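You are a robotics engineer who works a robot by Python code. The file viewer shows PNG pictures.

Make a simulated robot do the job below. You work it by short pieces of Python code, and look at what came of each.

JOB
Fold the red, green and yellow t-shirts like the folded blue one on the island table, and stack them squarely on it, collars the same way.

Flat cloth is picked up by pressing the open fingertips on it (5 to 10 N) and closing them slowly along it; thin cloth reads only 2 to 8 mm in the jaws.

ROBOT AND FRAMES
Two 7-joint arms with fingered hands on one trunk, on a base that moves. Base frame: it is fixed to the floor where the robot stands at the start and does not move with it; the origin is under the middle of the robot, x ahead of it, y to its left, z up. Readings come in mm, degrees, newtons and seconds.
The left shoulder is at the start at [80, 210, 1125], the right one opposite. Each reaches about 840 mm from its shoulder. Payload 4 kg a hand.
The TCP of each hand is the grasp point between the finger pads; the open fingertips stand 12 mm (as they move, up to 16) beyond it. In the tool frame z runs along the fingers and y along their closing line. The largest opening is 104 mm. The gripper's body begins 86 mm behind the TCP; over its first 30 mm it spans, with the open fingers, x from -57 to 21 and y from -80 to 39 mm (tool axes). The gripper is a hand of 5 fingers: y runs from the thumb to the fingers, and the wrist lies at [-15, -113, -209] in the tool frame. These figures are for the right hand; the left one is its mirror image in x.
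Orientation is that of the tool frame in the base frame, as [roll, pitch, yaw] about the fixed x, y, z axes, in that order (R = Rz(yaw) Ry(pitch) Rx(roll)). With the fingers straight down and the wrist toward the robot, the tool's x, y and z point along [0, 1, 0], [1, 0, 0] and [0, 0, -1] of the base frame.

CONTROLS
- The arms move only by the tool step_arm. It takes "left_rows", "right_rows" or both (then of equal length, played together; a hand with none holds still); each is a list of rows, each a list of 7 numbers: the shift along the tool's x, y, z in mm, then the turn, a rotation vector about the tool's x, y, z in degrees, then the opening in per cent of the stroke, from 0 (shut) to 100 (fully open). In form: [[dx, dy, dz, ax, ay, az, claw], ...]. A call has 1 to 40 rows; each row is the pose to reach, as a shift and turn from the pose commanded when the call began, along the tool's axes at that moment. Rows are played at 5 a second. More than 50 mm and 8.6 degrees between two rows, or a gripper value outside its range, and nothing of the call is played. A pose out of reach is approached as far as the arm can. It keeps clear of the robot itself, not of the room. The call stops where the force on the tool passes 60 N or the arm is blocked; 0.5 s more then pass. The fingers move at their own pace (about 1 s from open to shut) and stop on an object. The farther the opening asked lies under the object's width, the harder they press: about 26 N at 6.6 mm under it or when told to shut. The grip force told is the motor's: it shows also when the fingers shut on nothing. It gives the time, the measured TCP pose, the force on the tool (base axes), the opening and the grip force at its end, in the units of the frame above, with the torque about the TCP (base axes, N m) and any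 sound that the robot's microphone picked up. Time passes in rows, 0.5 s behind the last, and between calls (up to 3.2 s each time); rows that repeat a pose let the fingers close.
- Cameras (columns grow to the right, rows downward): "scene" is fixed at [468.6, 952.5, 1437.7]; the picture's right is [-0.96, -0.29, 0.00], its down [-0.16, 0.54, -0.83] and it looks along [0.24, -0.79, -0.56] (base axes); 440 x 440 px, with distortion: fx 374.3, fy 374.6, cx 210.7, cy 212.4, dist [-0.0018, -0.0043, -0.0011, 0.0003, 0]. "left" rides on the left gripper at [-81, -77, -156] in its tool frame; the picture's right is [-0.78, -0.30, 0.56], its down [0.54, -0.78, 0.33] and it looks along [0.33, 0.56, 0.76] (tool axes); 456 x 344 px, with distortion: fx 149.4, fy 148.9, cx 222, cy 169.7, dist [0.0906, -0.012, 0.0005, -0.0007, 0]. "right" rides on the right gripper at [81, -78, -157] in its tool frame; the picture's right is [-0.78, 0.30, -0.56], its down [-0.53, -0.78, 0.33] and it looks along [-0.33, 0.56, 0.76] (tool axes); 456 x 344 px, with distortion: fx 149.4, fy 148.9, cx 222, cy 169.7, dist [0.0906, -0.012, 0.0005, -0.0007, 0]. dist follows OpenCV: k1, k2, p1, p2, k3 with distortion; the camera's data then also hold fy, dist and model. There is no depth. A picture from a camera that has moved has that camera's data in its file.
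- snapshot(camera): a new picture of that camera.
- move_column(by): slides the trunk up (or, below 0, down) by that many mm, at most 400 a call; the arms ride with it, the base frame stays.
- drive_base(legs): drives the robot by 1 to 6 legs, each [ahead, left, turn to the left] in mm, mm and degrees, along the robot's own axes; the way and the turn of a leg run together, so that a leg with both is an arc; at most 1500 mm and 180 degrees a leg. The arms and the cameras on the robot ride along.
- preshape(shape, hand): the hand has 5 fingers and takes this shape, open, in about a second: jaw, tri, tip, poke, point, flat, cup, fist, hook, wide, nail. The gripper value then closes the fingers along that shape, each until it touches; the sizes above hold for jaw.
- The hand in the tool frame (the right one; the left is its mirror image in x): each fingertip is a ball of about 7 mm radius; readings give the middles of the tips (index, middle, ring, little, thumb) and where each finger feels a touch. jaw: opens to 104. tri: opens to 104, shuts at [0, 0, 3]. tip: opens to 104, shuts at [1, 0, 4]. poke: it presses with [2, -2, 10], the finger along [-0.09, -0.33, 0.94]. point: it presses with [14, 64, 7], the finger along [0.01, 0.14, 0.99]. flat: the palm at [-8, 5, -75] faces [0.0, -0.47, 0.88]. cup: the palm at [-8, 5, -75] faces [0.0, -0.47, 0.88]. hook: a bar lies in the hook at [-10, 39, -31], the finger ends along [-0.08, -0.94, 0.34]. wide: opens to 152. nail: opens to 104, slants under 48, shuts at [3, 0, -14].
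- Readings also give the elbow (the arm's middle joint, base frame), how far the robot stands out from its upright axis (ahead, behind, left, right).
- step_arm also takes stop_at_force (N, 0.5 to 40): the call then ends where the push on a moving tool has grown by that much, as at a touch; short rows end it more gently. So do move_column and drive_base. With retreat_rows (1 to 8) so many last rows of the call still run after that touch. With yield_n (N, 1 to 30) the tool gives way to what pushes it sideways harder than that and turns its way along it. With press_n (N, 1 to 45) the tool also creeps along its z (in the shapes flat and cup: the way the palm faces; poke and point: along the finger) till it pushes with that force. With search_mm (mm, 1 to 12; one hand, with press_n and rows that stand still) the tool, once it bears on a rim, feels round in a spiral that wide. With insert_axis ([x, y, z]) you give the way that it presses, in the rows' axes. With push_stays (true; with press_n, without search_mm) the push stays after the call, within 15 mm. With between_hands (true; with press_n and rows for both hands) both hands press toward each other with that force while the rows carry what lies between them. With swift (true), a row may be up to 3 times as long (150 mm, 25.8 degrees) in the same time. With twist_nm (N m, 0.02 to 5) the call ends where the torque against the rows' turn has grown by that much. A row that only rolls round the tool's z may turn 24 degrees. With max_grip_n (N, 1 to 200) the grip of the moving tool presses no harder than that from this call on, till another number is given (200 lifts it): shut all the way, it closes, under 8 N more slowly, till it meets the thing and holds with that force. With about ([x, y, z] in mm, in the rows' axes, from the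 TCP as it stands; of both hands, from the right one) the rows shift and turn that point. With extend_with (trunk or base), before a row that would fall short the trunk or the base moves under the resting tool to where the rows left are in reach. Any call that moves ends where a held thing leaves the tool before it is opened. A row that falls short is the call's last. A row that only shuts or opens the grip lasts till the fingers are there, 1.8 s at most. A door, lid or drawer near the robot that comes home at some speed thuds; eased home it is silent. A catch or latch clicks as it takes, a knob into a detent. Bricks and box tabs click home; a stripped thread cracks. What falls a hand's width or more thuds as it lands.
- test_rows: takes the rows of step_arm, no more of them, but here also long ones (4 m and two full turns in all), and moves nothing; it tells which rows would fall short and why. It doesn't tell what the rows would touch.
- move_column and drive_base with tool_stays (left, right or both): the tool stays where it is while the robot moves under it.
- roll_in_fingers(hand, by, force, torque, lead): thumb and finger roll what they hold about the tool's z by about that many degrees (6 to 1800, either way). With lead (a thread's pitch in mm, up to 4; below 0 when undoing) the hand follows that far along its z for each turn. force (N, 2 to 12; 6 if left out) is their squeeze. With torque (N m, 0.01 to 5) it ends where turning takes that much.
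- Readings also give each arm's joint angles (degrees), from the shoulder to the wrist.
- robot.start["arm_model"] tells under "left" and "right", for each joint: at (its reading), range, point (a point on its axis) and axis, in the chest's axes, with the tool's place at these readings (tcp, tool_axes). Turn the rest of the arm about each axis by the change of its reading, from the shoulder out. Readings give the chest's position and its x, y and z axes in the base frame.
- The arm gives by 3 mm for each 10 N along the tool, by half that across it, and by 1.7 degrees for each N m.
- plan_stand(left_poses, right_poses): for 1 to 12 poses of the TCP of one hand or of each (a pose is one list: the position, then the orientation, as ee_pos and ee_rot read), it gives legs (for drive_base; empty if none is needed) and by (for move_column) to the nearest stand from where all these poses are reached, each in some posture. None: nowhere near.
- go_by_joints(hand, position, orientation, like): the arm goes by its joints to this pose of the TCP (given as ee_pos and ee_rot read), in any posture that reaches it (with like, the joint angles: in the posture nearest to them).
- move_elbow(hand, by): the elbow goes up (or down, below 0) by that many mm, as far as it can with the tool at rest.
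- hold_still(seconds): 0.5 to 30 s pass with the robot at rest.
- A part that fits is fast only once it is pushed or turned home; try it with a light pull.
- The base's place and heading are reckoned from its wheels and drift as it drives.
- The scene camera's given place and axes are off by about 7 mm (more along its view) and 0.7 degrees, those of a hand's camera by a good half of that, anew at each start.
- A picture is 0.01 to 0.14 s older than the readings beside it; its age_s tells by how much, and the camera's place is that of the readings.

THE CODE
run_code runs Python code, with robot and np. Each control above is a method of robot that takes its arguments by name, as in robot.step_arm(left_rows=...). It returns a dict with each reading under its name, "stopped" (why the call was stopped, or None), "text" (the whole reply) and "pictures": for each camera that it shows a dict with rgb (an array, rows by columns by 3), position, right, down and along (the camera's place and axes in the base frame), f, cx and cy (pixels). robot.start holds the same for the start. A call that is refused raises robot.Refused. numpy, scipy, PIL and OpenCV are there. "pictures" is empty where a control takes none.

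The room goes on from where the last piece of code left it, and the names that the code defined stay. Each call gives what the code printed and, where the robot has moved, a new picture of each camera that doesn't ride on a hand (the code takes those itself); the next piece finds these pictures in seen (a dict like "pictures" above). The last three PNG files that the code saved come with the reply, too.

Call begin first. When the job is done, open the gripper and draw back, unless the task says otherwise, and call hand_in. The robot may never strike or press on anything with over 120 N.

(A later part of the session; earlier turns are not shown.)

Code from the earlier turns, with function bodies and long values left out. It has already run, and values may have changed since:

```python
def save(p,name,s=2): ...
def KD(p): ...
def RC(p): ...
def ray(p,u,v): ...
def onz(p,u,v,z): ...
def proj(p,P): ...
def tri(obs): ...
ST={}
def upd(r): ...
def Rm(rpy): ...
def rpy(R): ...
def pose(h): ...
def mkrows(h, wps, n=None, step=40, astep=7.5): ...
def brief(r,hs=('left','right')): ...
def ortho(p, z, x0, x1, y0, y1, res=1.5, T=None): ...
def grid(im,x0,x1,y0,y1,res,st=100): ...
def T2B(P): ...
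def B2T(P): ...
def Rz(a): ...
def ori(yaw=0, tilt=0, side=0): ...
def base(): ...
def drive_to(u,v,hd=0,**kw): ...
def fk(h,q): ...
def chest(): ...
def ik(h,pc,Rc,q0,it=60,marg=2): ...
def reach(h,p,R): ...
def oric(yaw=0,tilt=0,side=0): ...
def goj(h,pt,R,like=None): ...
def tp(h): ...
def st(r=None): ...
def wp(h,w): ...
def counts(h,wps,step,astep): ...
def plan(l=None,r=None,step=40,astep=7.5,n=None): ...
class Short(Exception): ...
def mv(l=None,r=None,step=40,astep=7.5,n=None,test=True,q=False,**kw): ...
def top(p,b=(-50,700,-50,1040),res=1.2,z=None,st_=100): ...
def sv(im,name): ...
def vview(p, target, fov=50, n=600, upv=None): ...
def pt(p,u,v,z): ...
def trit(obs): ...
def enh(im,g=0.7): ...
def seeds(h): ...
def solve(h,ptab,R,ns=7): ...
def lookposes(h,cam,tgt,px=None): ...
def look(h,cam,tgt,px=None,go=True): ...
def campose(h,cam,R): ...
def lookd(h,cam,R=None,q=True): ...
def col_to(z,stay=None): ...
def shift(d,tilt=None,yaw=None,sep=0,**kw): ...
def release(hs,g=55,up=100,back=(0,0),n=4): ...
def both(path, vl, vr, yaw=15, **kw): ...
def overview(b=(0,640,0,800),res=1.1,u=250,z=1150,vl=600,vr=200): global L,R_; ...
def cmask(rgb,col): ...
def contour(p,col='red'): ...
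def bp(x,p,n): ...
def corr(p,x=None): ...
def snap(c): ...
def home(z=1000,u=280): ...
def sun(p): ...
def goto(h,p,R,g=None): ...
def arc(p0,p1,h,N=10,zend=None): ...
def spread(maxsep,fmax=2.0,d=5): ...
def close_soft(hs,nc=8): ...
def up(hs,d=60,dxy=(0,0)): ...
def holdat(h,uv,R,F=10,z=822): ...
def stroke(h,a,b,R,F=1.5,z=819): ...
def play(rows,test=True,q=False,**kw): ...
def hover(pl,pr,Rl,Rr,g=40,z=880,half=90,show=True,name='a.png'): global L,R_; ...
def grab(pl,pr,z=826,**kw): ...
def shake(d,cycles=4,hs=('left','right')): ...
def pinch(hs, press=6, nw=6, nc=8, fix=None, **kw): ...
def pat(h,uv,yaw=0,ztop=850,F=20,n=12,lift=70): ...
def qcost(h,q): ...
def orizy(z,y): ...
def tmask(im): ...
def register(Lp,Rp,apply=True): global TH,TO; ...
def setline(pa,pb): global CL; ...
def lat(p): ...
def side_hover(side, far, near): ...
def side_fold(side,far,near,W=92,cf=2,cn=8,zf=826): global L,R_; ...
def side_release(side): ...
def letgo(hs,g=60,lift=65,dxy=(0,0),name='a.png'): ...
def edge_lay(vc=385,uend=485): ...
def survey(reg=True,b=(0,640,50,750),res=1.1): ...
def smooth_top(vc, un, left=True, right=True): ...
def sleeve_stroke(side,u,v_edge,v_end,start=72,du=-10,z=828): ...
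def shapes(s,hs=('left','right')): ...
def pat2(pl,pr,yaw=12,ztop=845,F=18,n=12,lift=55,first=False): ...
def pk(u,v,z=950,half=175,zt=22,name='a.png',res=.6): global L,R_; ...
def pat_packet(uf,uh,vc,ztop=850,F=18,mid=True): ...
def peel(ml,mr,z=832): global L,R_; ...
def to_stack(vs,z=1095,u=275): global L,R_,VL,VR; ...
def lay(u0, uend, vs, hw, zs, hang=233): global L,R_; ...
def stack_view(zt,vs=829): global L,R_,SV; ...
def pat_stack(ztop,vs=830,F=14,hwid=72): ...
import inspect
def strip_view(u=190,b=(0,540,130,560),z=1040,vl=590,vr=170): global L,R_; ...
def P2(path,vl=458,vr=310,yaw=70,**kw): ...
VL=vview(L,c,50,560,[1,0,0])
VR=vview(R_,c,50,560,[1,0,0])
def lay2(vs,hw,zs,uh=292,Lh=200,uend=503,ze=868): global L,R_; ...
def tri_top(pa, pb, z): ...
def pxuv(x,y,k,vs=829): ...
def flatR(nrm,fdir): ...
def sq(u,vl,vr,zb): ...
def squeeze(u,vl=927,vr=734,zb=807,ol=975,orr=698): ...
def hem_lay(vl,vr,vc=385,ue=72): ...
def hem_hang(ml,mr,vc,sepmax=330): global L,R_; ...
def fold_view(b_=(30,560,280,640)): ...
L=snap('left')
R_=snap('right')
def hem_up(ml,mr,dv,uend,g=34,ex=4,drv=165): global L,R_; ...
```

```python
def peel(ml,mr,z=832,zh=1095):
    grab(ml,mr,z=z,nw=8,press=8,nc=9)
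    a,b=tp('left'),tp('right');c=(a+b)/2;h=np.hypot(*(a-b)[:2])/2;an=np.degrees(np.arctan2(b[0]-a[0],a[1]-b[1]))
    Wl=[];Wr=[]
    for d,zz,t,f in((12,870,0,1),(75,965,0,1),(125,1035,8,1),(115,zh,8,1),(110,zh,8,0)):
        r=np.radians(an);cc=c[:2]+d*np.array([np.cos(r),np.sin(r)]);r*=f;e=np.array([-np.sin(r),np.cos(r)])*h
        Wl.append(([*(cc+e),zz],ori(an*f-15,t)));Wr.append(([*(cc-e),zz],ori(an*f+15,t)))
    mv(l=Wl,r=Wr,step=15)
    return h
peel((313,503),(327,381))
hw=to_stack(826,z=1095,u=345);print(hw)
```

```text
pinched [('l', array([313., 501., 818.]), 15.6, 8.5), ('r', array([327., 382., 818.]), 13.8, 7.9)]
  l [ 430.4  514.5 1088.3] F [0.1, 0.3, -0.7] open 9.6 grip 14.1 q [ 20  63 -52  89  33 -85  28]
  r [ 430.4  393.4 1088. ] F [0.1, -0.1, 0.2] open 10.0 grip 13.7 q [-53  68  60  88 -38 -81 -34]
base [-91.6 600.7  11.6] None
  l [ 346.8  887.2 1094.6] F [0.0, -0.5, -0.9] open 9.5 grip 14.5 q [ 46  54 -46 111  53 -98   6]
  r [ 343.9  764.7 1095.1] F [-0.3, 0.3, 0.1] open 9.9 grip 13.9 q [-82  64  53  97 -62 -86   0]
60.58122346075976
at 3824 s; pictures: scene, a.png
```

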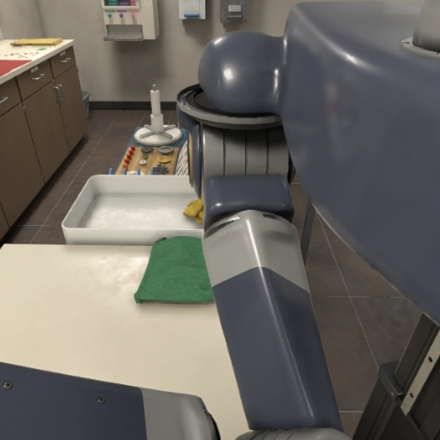

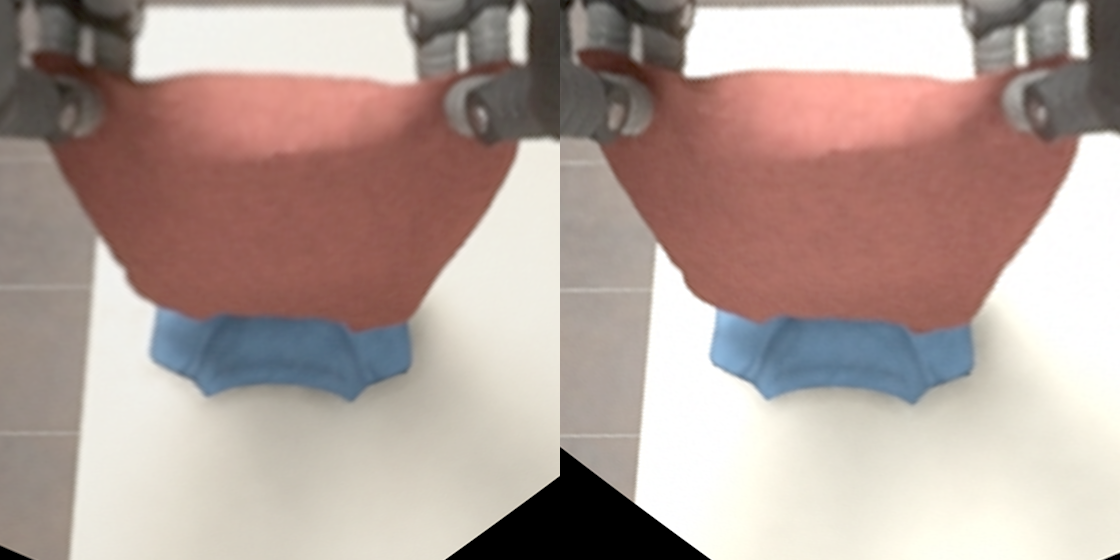

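```python
for z in (870,885):
    print(z,pt(VL,358,332,z).round(),pt(VL,203,319,z).round(),pt(VR,358,334,z).round(),pt(VR,200,322,z).round())
for z in (811,818):
    print('blue tips',pt(VL,353,402,z).round(),pt(VL,207,396,z).round(),pt(VR,355,405,z).round(),pt(VR,207,400,z).round())
    print('blue corners',pt(VL,411,369,z).round(),pt(VL,151,357,z).round(),pt(VR,413,371,z).round(),pt(VR,151,361,z).round())
```

```text
870 [319. 776. 870.] [327. 876. 870.] [317. 776. 870.] [325. 877. 870.]
885 [316. 778. 885.] [324. 874. 885.] [314. 778. 885.] [322. 875. 885.]
blue tips [279. 774. 811.] [284. 879. 811.] [277. 773. 811.] [281. 879. 811.]
blue corners [303. 731. 811.] [312. 921. 811.] [302. 730. 811.] [309. 921. 811.]
blue tips [279. 774. 818.] [283. 878. 818.] [277. 773. 818.] [280. 878. 818.]
blue corners [302. 732. 818.] [311. 919. 818.] [301. 731. 818.] [308. 919. 818.]
at 3824 s; pictures: none, as the robot has not moved
```

```python
def lay2(vs,hw,zs,uh=292,Lh=200,uend=503,ze=868,ang=0):
    path=[(uh-10,zs+Lh+70,2),(uh-10,zs+Lh+22,0),(uh,zs+Lh-6,-2)]
    Re=np.hypot(uend-uh,ze-zs);ae=np.arctan2(uend-uh,ze-zs)
    for f,t in((.25,-6),(.5,-11),(.75,-15),(.92,-19),(1,-22)):
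        r=(Lh-6)+(Re-Lh+6)*f;path.append((uh+r*np.sin(ae*f),zs+r*np.cos(ae*f),t))
    k=np.tan(np.radians(ang))
    W=lambda P:dict(l=[([u-k*hw,vs+k*(u-uh)+hw,z],ori(ang-15,t)) for u,z,t in P],r=[([u+k*hw,vs+k*(u-uh)-hw,z],ori(ang+15,t)) for u,z,t in P])
    mv(**W(path[:1]),step=8,q=True);upd(robot.hold_still(seconds=1.5))
    mv(**W(path[1:]),step=10)
    global L,R_
    L=snap('left');R_=snap('right');b_=(230,560,690,970);sv(enh(np.hstack([top(L,b_,.6,z=zs+18,st_=50),top(R_,b_,.6,z=zs+18,st_=50)])),'a.png')
lay2(826,hw,815,uh=297,Lh=205,uend=494,ze=850,ang=-2)
```

```text
l [497.5 879.4 850.2] F [0.1, -1.0, -0.2] open 8.9 grip 14.3 q [ 11  62 -54  34  49 -69 -14]
  r [491.8 756.8 849.2] F [-0.6, -0.3, 0.1] open 10.0 grip 14.0 q [-39  65  61  30 -56 -66  12]
at 3835 s; pictures: scene, a.png
```

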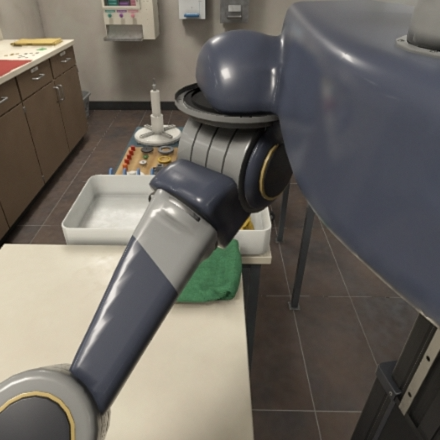

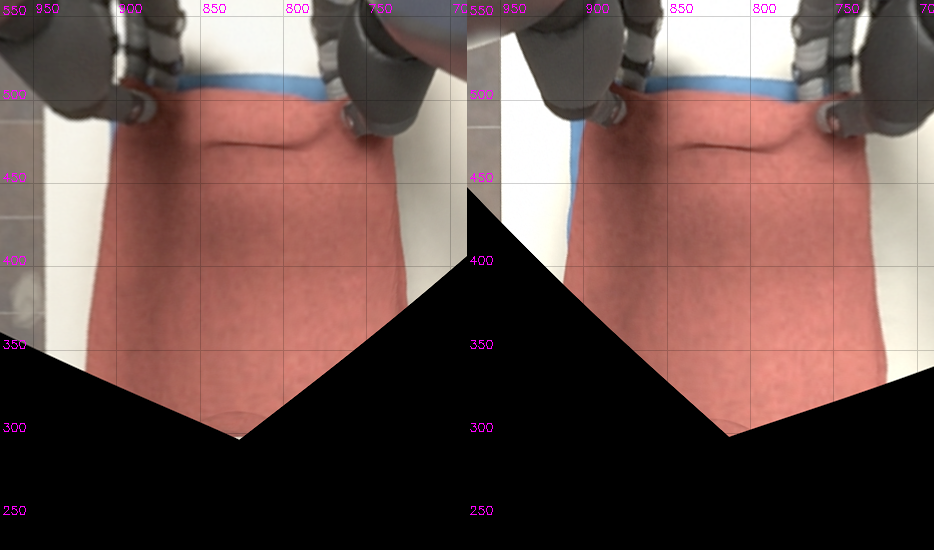

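```python
shift([14,0,0],q=True,step=4)
shift([0,0,-6],q=True,step=4)
letgo(['left','right'],g=48,lift=100,dxy=(6,0),name='b.png')
up(['left','right'],40);drive_to(-190,640,15);col_to(1300);home(z=1030)
stack_view(836,vs=822)
```

```text
base [-189.8  635.3   15.4] None
at 3858 s; pictures: scene, b.png, a.png
```

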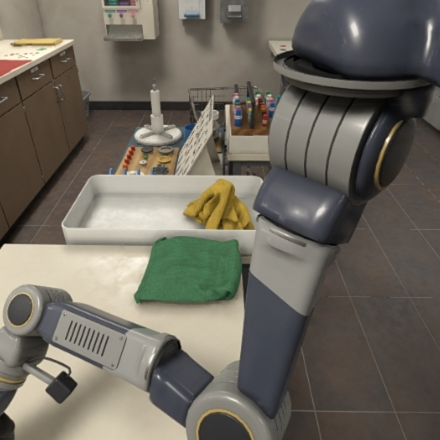

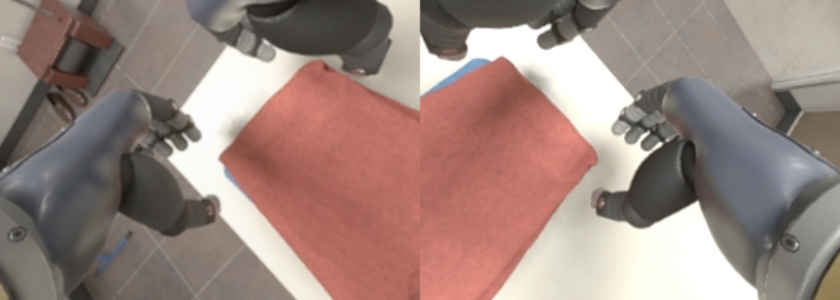

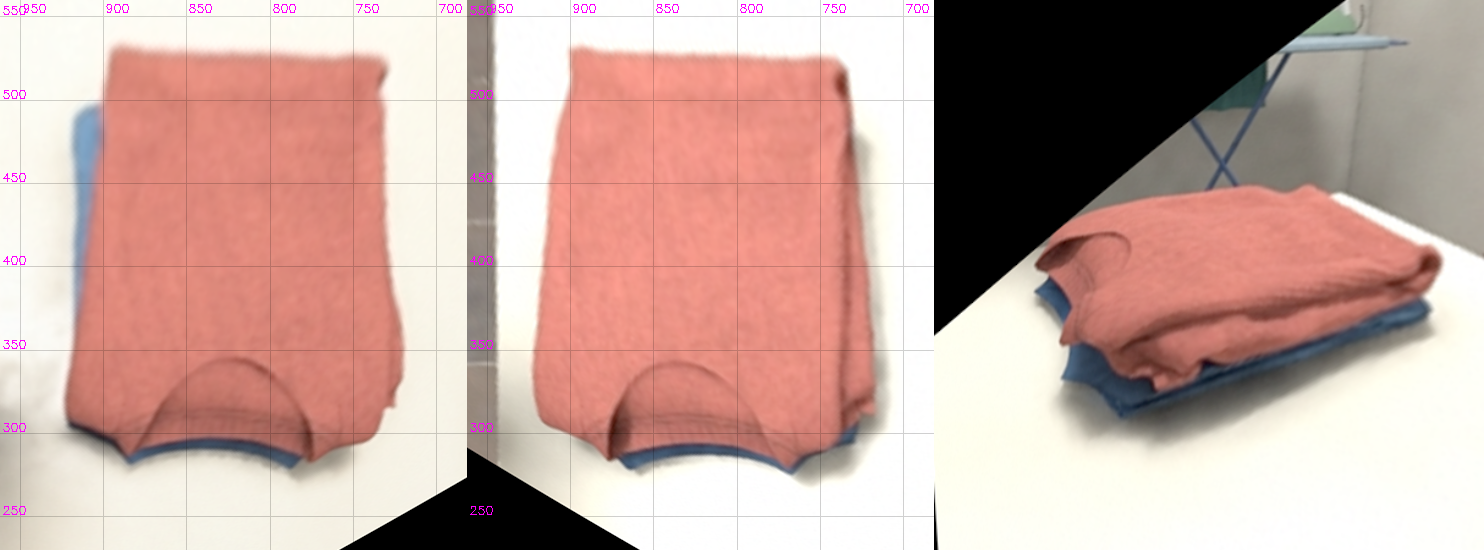

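```python
def pxuv(x,y,k,vs=822): return (560-y*.6, vs+140-(x-467*k)*.6)
for nm,a,b in [('neck',(235,358),(675,361)),('tipL',(132,455),(610,461)),('tipR',(313,462),(790,470)),('farL',(112,46),(571,47)),('farR',(387,57),(840,58))]:
    print(nm,tri_top(pxuv(*a,0),pxuv(*b,1),836))
col_to(1270);home();shapes('flat')
mv(l=[([440,880,930],ori(-12,30))],r=[([440,755,930],ori(12,30))],q=True)
pat2([490,878],[490,757],ztop=865,F=14,n=14)
pat2([405,883],[405,757],ztop=865,F=14,n=14)
pat2([335,888],[335,760],ztop=865,F=14,n=14)
up(['left','right'],130);shapes('jaw');col_to(1300);home(z=1030)
stack_view(836,vs=822)
```

```text
neck (array([337.9, 828.6, 857.7]), [0.9, 0.9])
tipL (array([286.3, 881.3, 826.3]), [1.8, 1.8])
tipR (array([281.3, 769.9, 827. ]), [2.4, 2.4])
farL (array([526.1, 895.6, 842.8]), [0.3, 0.3])
farR (array([515.6, 737.2, 847.5]), [0.3, 0.3])
pat [(25, 13.4), (24, 14.5)] pat [(24, 14.0), (24, 13.2)] pat [(15, 13.2), (16, 12.0)]
at 3904 s; pictures: scene, a.png
```

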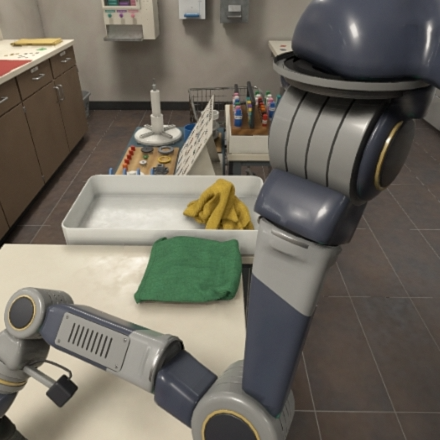

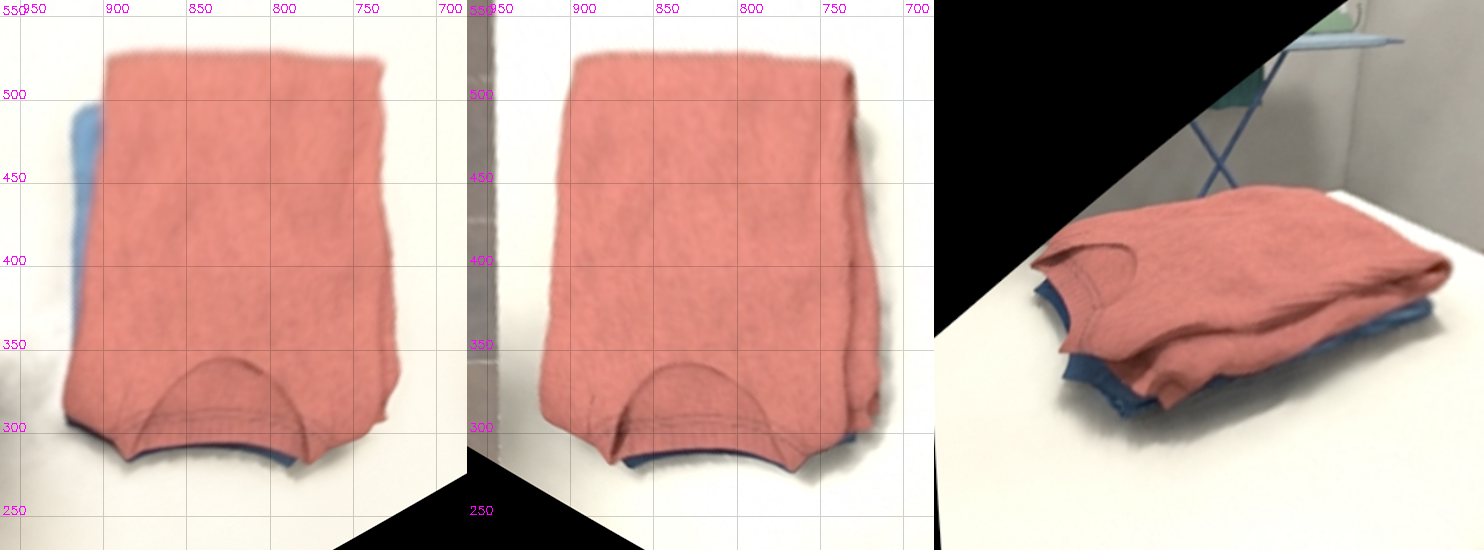

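```python
drive_to(-230,720,12);shapes('flat');col_to(1240,stay='both')
mv(**sq(335,985,680,930),q=True)
mv(**sq(335,960,692,823),step=20,q=True,stop_at_force=6)
mv(**sq(335,926,752,823),step=6,stop_at_force=8)
mv(**sq(335,960,692,823),step=12,q=True,test=False)
mv(**sq(335,985,680,940),q=True)
shapes('jaw');col_to(1300);home(z=1030);stack_view(836,vs=822)
```

```text
base [-230.5  719.3   12. ] None
  l [306.6 868.  905.9] F [0.5, -0.6, -0.1] open 0.0 grip 0.1 q [ 33  24 -47  85  47 -60  74]
  r [308.5 809.1 904.1] F [-0.5, -1.2, 1.0] open 0.1 grip 0.0 q [-74  69 118  99  -8 -48  28]
at 3936 s; pictures: scene, a.png
```

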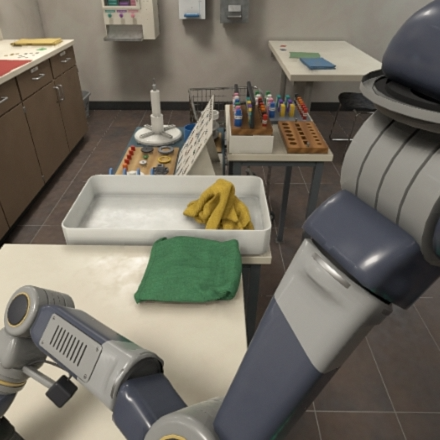

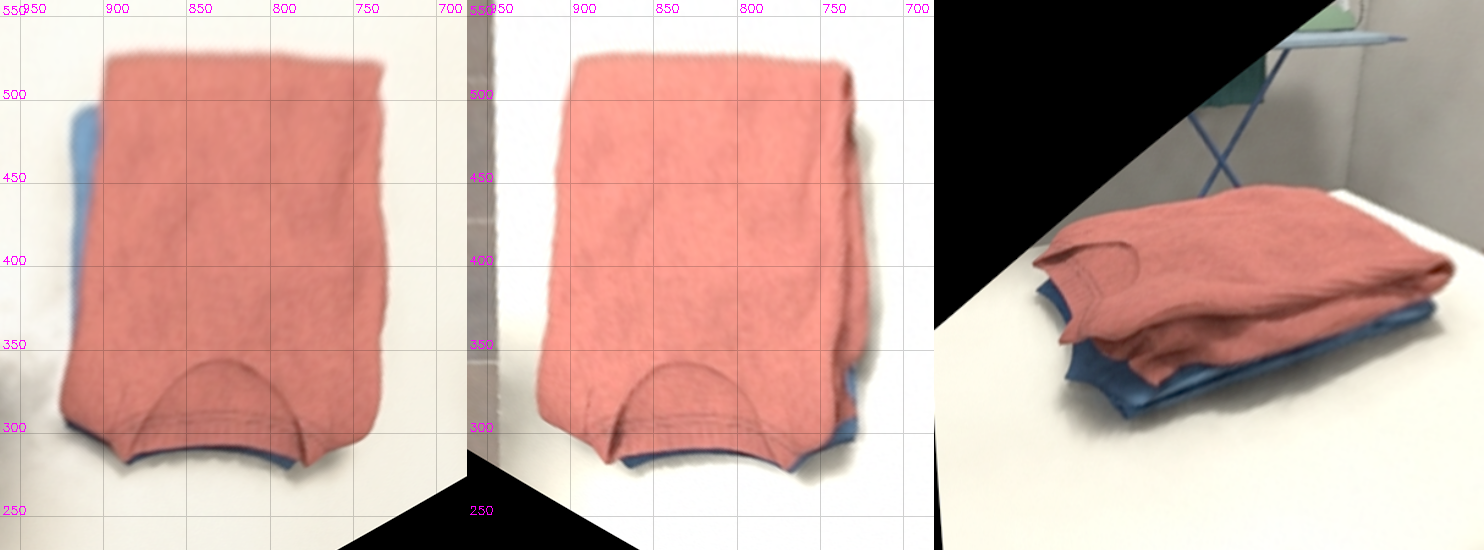

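```python
def square(us,vl,vr,zb,vs=822,zt=836,ol=960,orr=692,view=True):
    shapes('flat');col_to(1240+max(0,zb-823)*.7,stay='both')
    mv(**sq(us[0],ol+25,orr-12,zb+107),q=True)
    for i,u in enumerate(us):
        mv(**sq(u,ol,orr,zb),step=20,q=True,stop_at_force=6)
        mv(**sq(u,np.broadcast_to(vl,len(us))[i],np.broadcast_to(vr,len(us))[i],zb),step=6,stop_at_force=8,q=True)
        mv(**sq(u,ol,orr,zb),step=12,q=True,test=False)
    mv(**sq(min(us[-1],400),ol+25,orr-12,zb+117),q=True)
    shapes('jaw');col_to(1300+max(0,zb-823)*.5);home(z=1030+max(0,zb-823)*.5)
    if view: stack_view(zt,vs=vs)
square([395,465],926,[752,755],823)
```

```text
at 3976 s; pictures: scene, a.png
```

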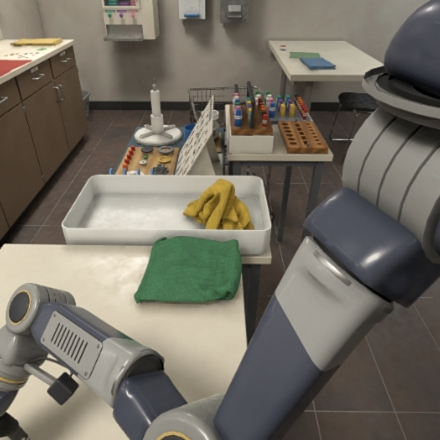

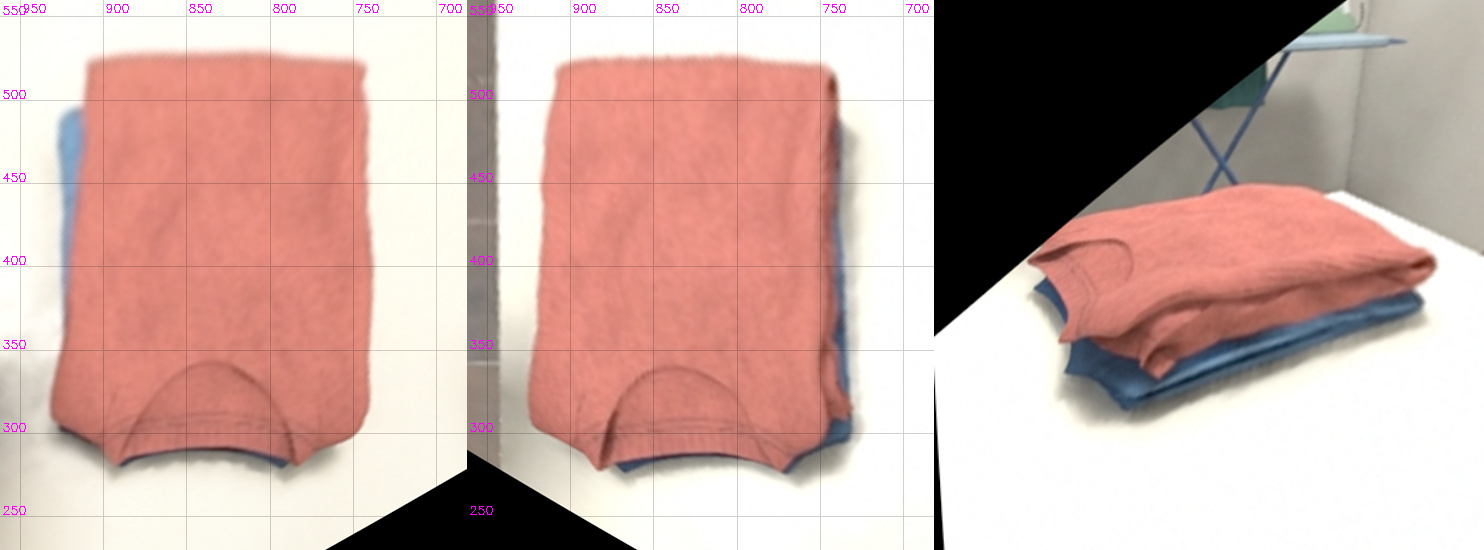

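```python
drive_to(-230,600,0);drive_to(-200,400,0)
survey(b=(0,640,-20,980),res=1.5)
drive_to(-340,240,0);col_to(1270);home()
hover((228,165),(222,62),ori(-15,0),ori(10,0),g=32,z=930,half=110)
```

```text
base [-227.   601.4    0.5] None
base [-202.2  406.7    0.1] None
Traceback (most recent call last):
  File "code285", line 2, in <module>
    survey(b=(0,640,-20,980),res=1.5)
    ~~~~~~^^^^^^^^^^^^^^^^^^^^^^^^^^^
  File "code136", line 4, in survey
    if reg: register(L,R_)
            ~~~~~~~~^^^^^^
  File "code119", line 19, in register
    k=np.polyfit(far[:,1],far[:,0],1);ok=np.abs(np.polyval(k,far[:,1])-far[:,0])<7;k=np.polyfit(far[ok,1],far[ok,0],1)
                 ~~~^^^^^
IndexError: too many indices for array: array is 1-dimensional, but 2 were indexed
at 3990 s; pictures: scene, a.png
```

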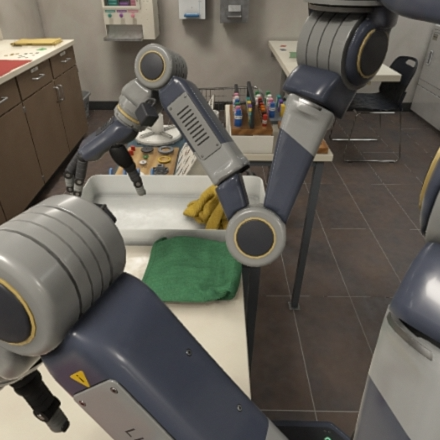

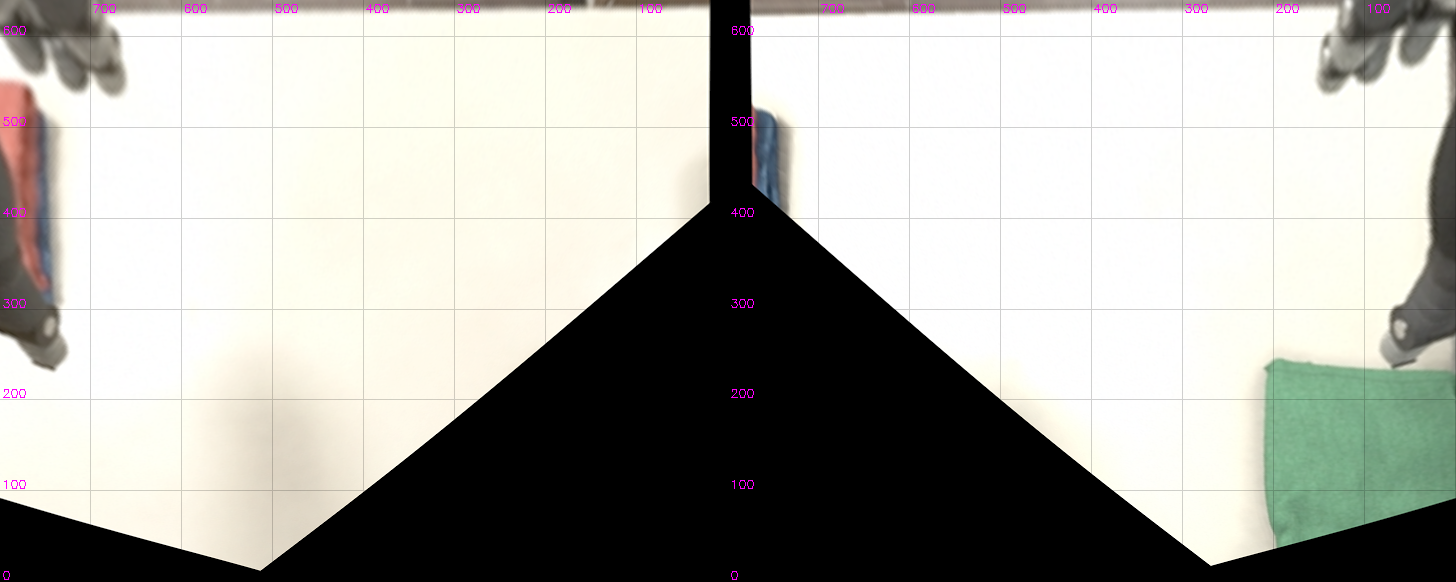

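```python
def tmask(im):
    g=im.astype(int);return (g.min(2)>185)
try: register(L,R_,apply=False)
except Exception as e: print(e)
drive_to(-340,240,0);col_to(1270);home()
hover((232,172),(226,62),ori(-15,0),ori(10,0),g=32,z=930,half=110)
```

```text
too many indices for array: array is 1-dimensional, but 2 were indexed
base [-337.7  237.    -0. ] None
at 4002 s; pictures: scene, a.png
```

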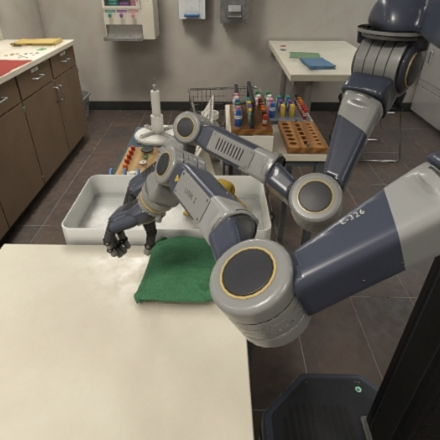

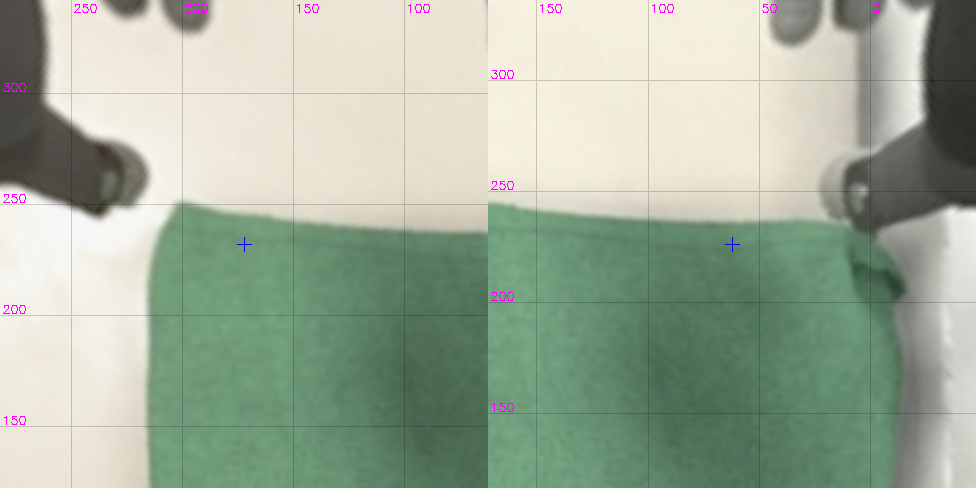

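```python
src=inspect.getsource(register).replace('g[r-8:r].min()>60','g[r-8:r,c].min()>60');exec(src)
mv(l=[([224,175,870],None,42),([224,175,824],None)],r=[([218,60,870],None,42),([218,60,824],None)],step=15,q=True,stop_at_force=6)
close_soft(['left','right'])
mv(l=[([205,177,870],None),([130,180,990],ori(-15,5))],r=[([200,62,870],None),([130,62,990],ori(15,5))],step=15)
L=snap('left');R_=snap('right');sv(enh(np.hstack([L['rgb'],R_['rgb']]),.6),'a.png')
```

```text
closed [('l', array([225., 174., 825.]), 6.4, -0.1), ('r', array([218.,  59., 823.]), 0.0, 0.2)]
  stopped: stopped in row 3 (left hand): the held thing left the tool; the commanded pose is now the measured one ['stopped in row 3 (left hand): the held thing left the tool; the commanded pose is now the measured one']
  l [218.1 175.3 837.9] F [0.3, -0.1, -0.5] open 0.0 grip 4.7 q [  5  55 -86  65  23 -56  61]
  r [213.   60.3 838.9] F [0.2, 0.0, -0.9] open 0.0 grip 14.4 q [-50  39  83  84 -13 -62 -46]
at 4013 s; pictures: scene, a.png
```

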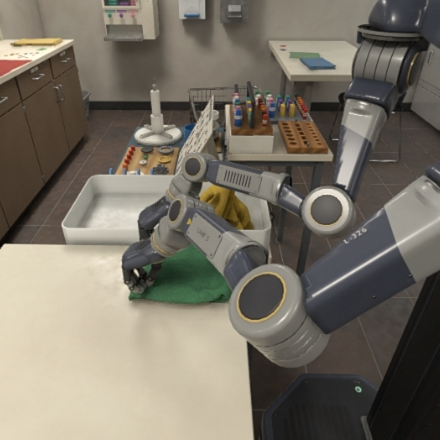

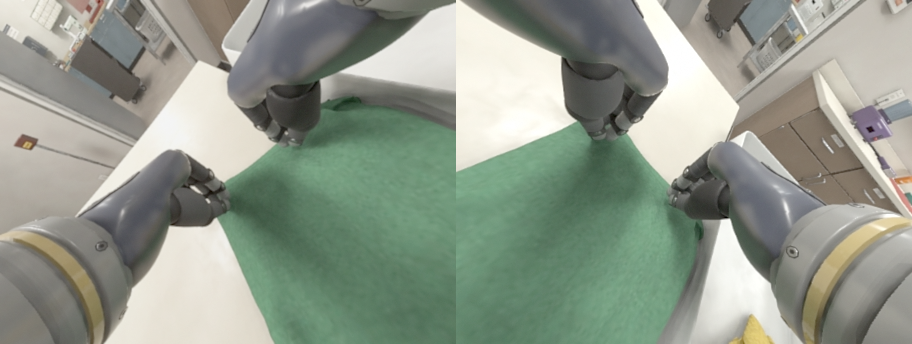

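```python
hover((230,177),(224,60),ori(-15,0),ori(10,0),g=34,z=880,half=60,name='b.png')
grab((229,177),(223,60),z=830,nw=7,press=6,nc=7)
mv(l=[([210,177,870],None),([130,180,990],ori(-15,5))],r=[([205,62,870],None),([130,62,990],ori(15,5))],step=15)
L=snap('left');R_=snap('right');sv(enh(np.hstack([L['rgb'],R_['rgb']]),.6),'a.png')
```

```text
pinched [('l', array([229., 178., 815.]), 10.2, 5.8), ('r', array([222.,  61., 812.]), 7.1, 5.7)]
  l [129.8 180.6 987.8] F [0.9, -1.1, -1.2] open 5.6 grip 14.1 q [ 12  60 -83 101  22 -84  66]
  r [129.7  60.7 988. ] F [-0.6, 1.0, 0.5] open 7.2 grip 14.5 q [-60  40  81 118 -11 -91 -49]
at 4027 s; pictures: scene, b.png, a.png
```

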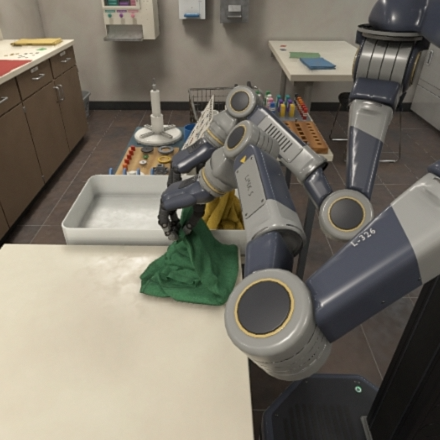

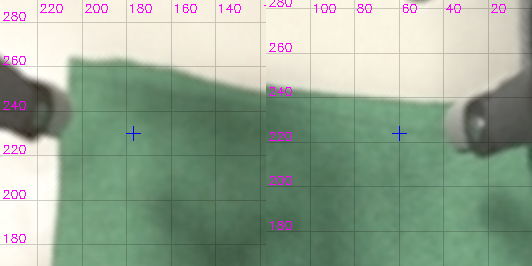

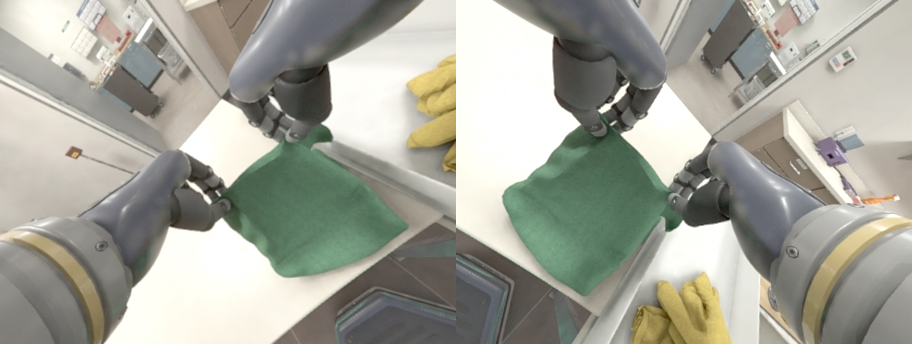

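```python
both([(140,1100,12)],200,82,yaw=15,step=20,q=True)
col_to(1440)
both([(200,1350,30)],297,179,yaw=15,step=20,q=True)
drive_to(-338,385)
hem_lay(385+59,385-59,vc=385,ue=85)
drive_to(-200,385);survey(b=(0,640,130,650),res=.8)
```

```text
base [-339.2  386.     0.5] None
base [-179.3  383.3   -0.2] None
  l [ 87.  442.7 821.9] F [0.6, 1.8, 4.7] open 3.7 grip 14.2 q [  74   21 -137   75  -24  -37   70]
  r [ 86.5 325.5 821.9] F [0.1, 1.1, 0.0] open 6.7 grip 14.2 q [-99  41 139  74  19 -26 -82]
base [-203.7  379.1   -0. ] None
far edge angle 0.71, corner (637,16), n 106 14
at 4071 s; pictures: scene, b.png, a.png
```

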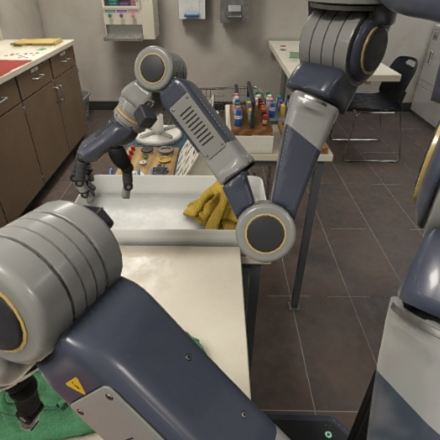

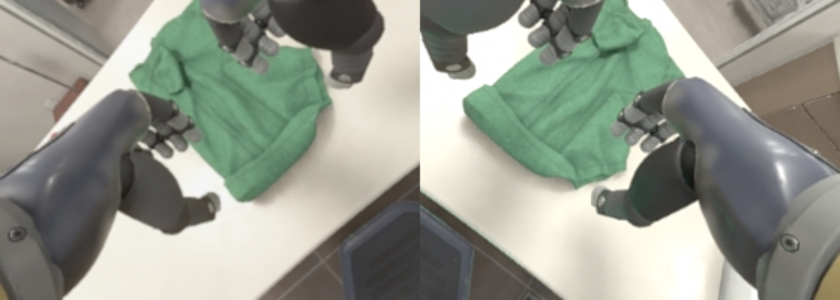

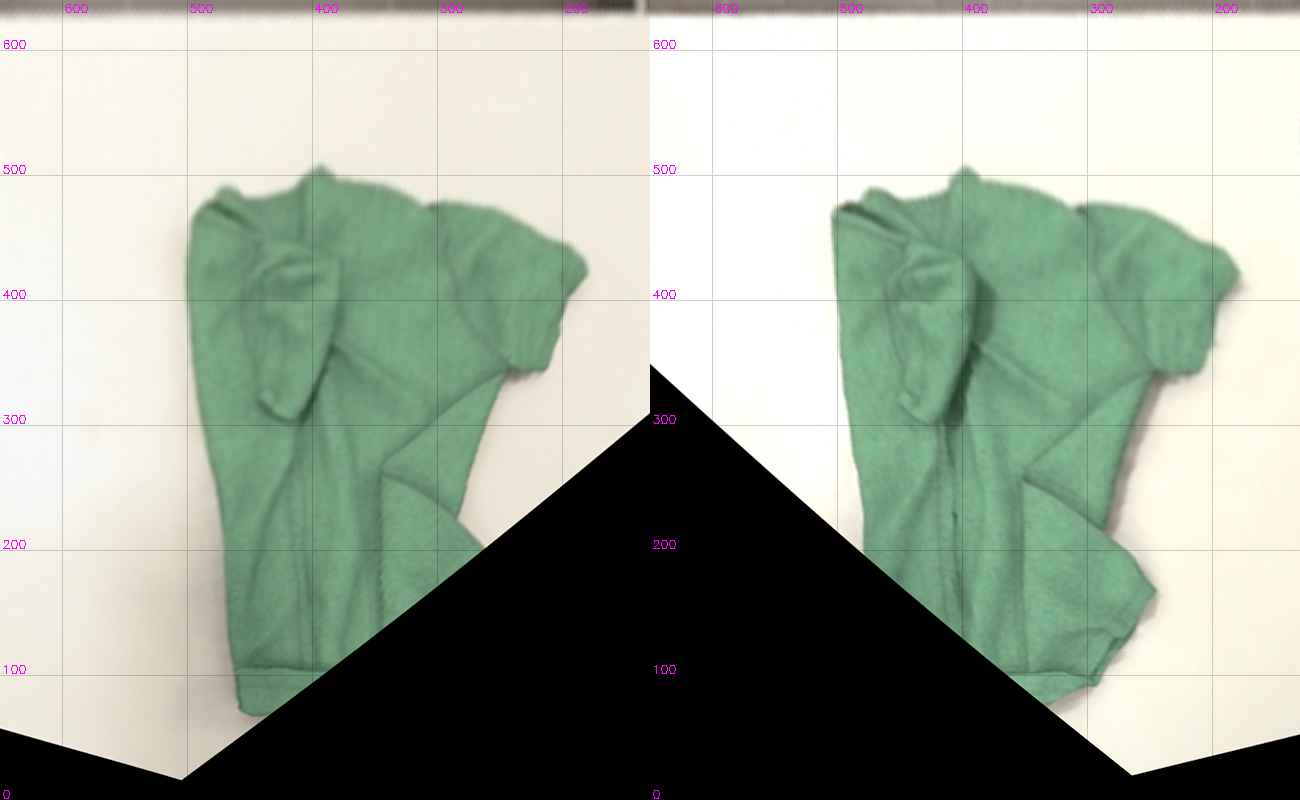

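```python
col_to(1260);drive_to(-180,380)
mv(l=[([392,415,880],ori(-55,0),60)],r=[([415,208,880],ori(30,0),42)],q=True)
mv(l=[([392,415,820],None)],r=[([415,208,826],None)],step=15,q=True,test=False)
pinch(['right'],press=7,nw=6,nc=9)
close_soft(['left'])
mv(l=[([392,430,870],None),([360,530,980],ori(-25,5))],r=[([412,208,870],None),([360,235,980],ori(25,5))],step=15)
col_to(1440)
both([(330,1350,30)],545,225,yaw=10,step=25,q=True)
spread(500,fmax=1.5,d=12)
L=snap('left');R_=snap('right');sv(enh(np.hstack([L['rgb'],R_['rgb']]),.6),'a.png');st()
```

```text
base [-182.3  383.1   -0. ] None
pinched [('r', array([416., 211., 813.]), 9.8, 7.7)]
closed [('l', array([390., 414., 819.]), 12.5, 0.1)]
  l [361.6 530.7 980. ] F [0.6, 0.1, -1.2] open 7.7 grip 13.9 q [ 42  40 -57 100  36 -77   2]
  r [360.6 233.7 974.7] F [-0.4, 0.7, -0.1] open 9.7 grip 14.4 q [-36  37  51  99  -1 -92 -43]
 sep 319 T 0.2; sep 344 T 0.0; sep 369 T 0.5; sep 391 T 1.2; sep 416 T 2.8;
  l [ 325.6  594.  1350.7] F [0.6, -2.1, -0.6] open 7.1 grip 14.2 q [ 50  45 -42 127  34 -84  16]
  r [ 328.8  177.6 1349.8] F [-1.6, 2.3, -0.4] open 9.7 grip 13.6 q [ -31   49   49  126   -1 -101  -38]
at 4102 s; pictures: scene, a.png
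```

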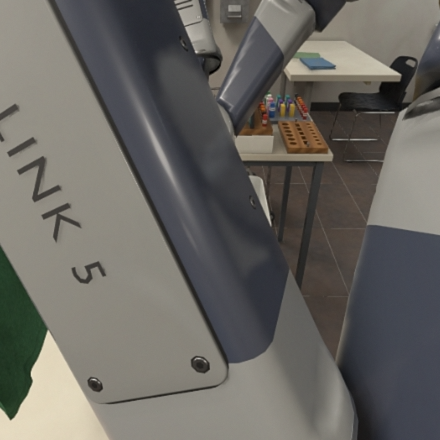

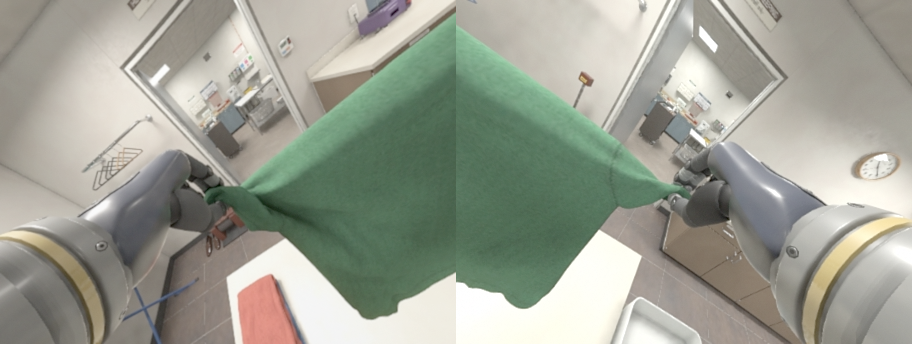

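```python
shift([0,0,0],sep=-8,q=True)
shake([45,0,20],3)
edge_lay(400,480)
survey(b=(0,640,80,700),res=.9)
```

```text
base [-538.1  399.3    0.3] None
base [-179.6  397.8    0.3] None
  l [481.6 601.5 823.5] F [1.2, -1.2, 0.1] open 5.7 grip 14.0 q [ 36  30 -58  69  -4 -29  34]
  r [480.7 197.  823.3] F [-0.2, 1.0, 0.9] open 9.8 grip 14.4 q [-34  30  57  70   8 -30 -37]
far edge angle 0.42, corner (631,0), n 106 0
at 4136 s; pictures: scene, a.png
```

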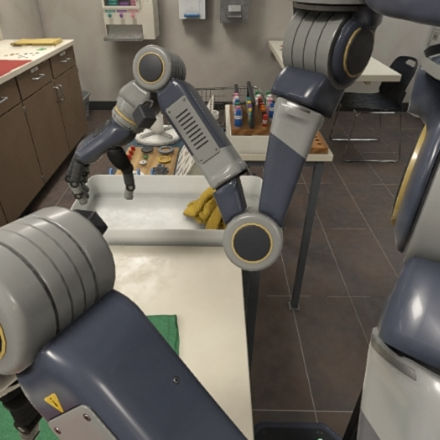

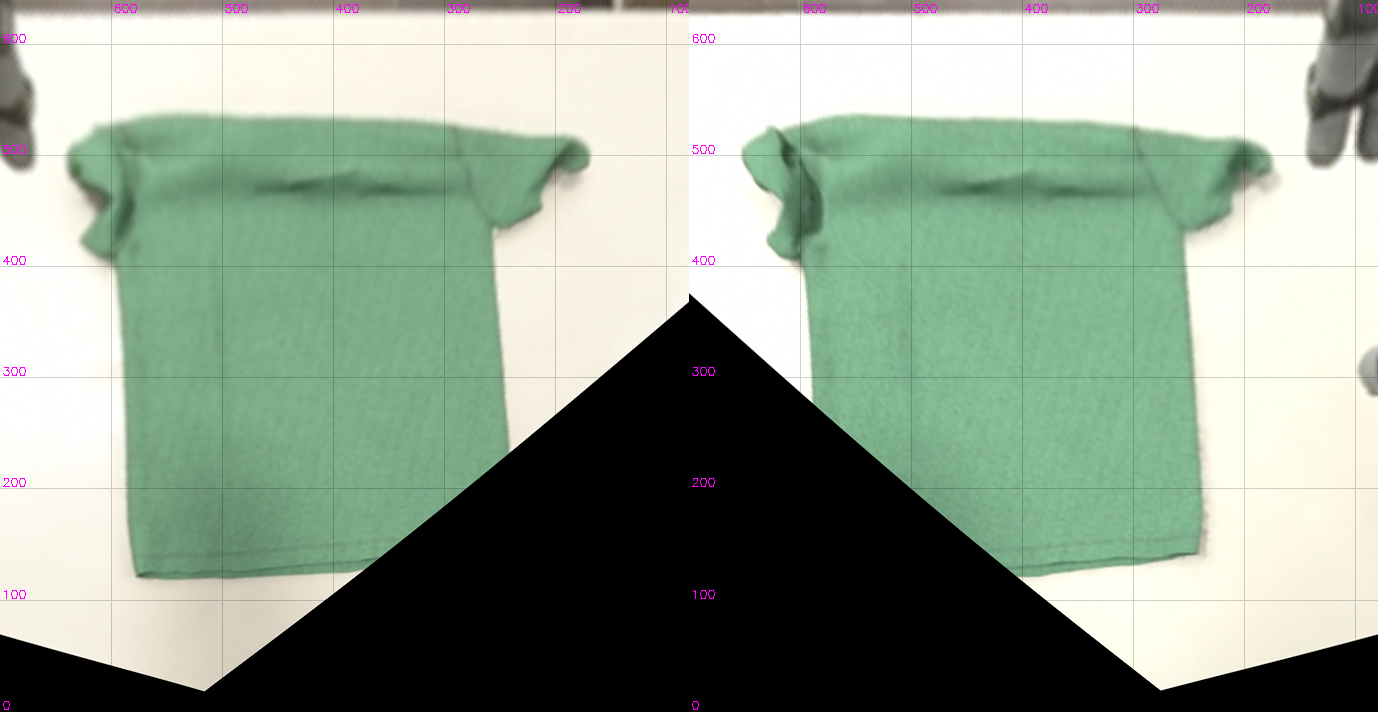

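```python
drive_to(-320,400);col_to(1260)
hem_hang((140,561),(160,257),400)
ok=ST['left_opening']>2 and ST['right_opening']>2
if ok:
    h=(tp('left')[1]-tp('right')[1])/2-3
    hem_lay(400+h,400-h,vc=400)
    drive_to(-240,400)
    col_to(1330);home();mv(l=[([200,610,1060],ori(-10,0))],r=[([200,190,1060],ori(10,0))],q=True)
    L=snap('left');R_=snap('right');register(L,R_)
    sv(enh(np.hstack([top(L,(0,640,100,720),.9,st_=50),top(R_,(0,640,100,720),.9,st_=50)])),'a.png')
```

```text
base [-321.1  398.7   -0.1] None
pinched [('l', array([144., 559., 810.]), 11.9, 6.4), ('r', array([165., 259., 809.]), 11.6, 7.7)]
  l [ 219.7  555.5 1044.8] F [-0.1, 0.1, -0.1] open 11.8 grip 13.7 q [ 45  42 -58 111  28 -77  17]
  r [ 220.4  254.2 1044.7] F [-0.4, 0.0, -0.3] open 6.8 grip 13.6 q [-40  37  49 111  -4 -88 -32]
 sep 295 T 0.0; sep 307 T 0.4; sep 317 T 0.8;
  l [ 219.   562.9 1372.4] F [0.2, -0.9, 0.0] open 7.4 grip 14.1 q [ 44  51 -46 121  33 -76  21]
  r [ 220.1  239.8 1372.9] F [-0.6, 0.2, 0.0] open 6.7 grip 14.0 q [-35  50  45 121   0 -94 -35]
base [-180.3  401.1    0.2] None
  l [ 74.  559.1 819.8] F [0.1, 0.9, -0.1] open 7.1 grip 14.5 q [ 57 -25 -29  79  27 -34 -68]
  r [ 75.  243.7 820.7] F [-1.0, 0.5, 0.1] open 6.7 grip 14.1 q [-46 -22  22  79   1 -23  12]
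base [-240.8  403.8    0.3] None
far edge angle 0.23, corner (631,0), n 106 0
at 4199 s; pictures: scene, c.png, b.png, a.png
```

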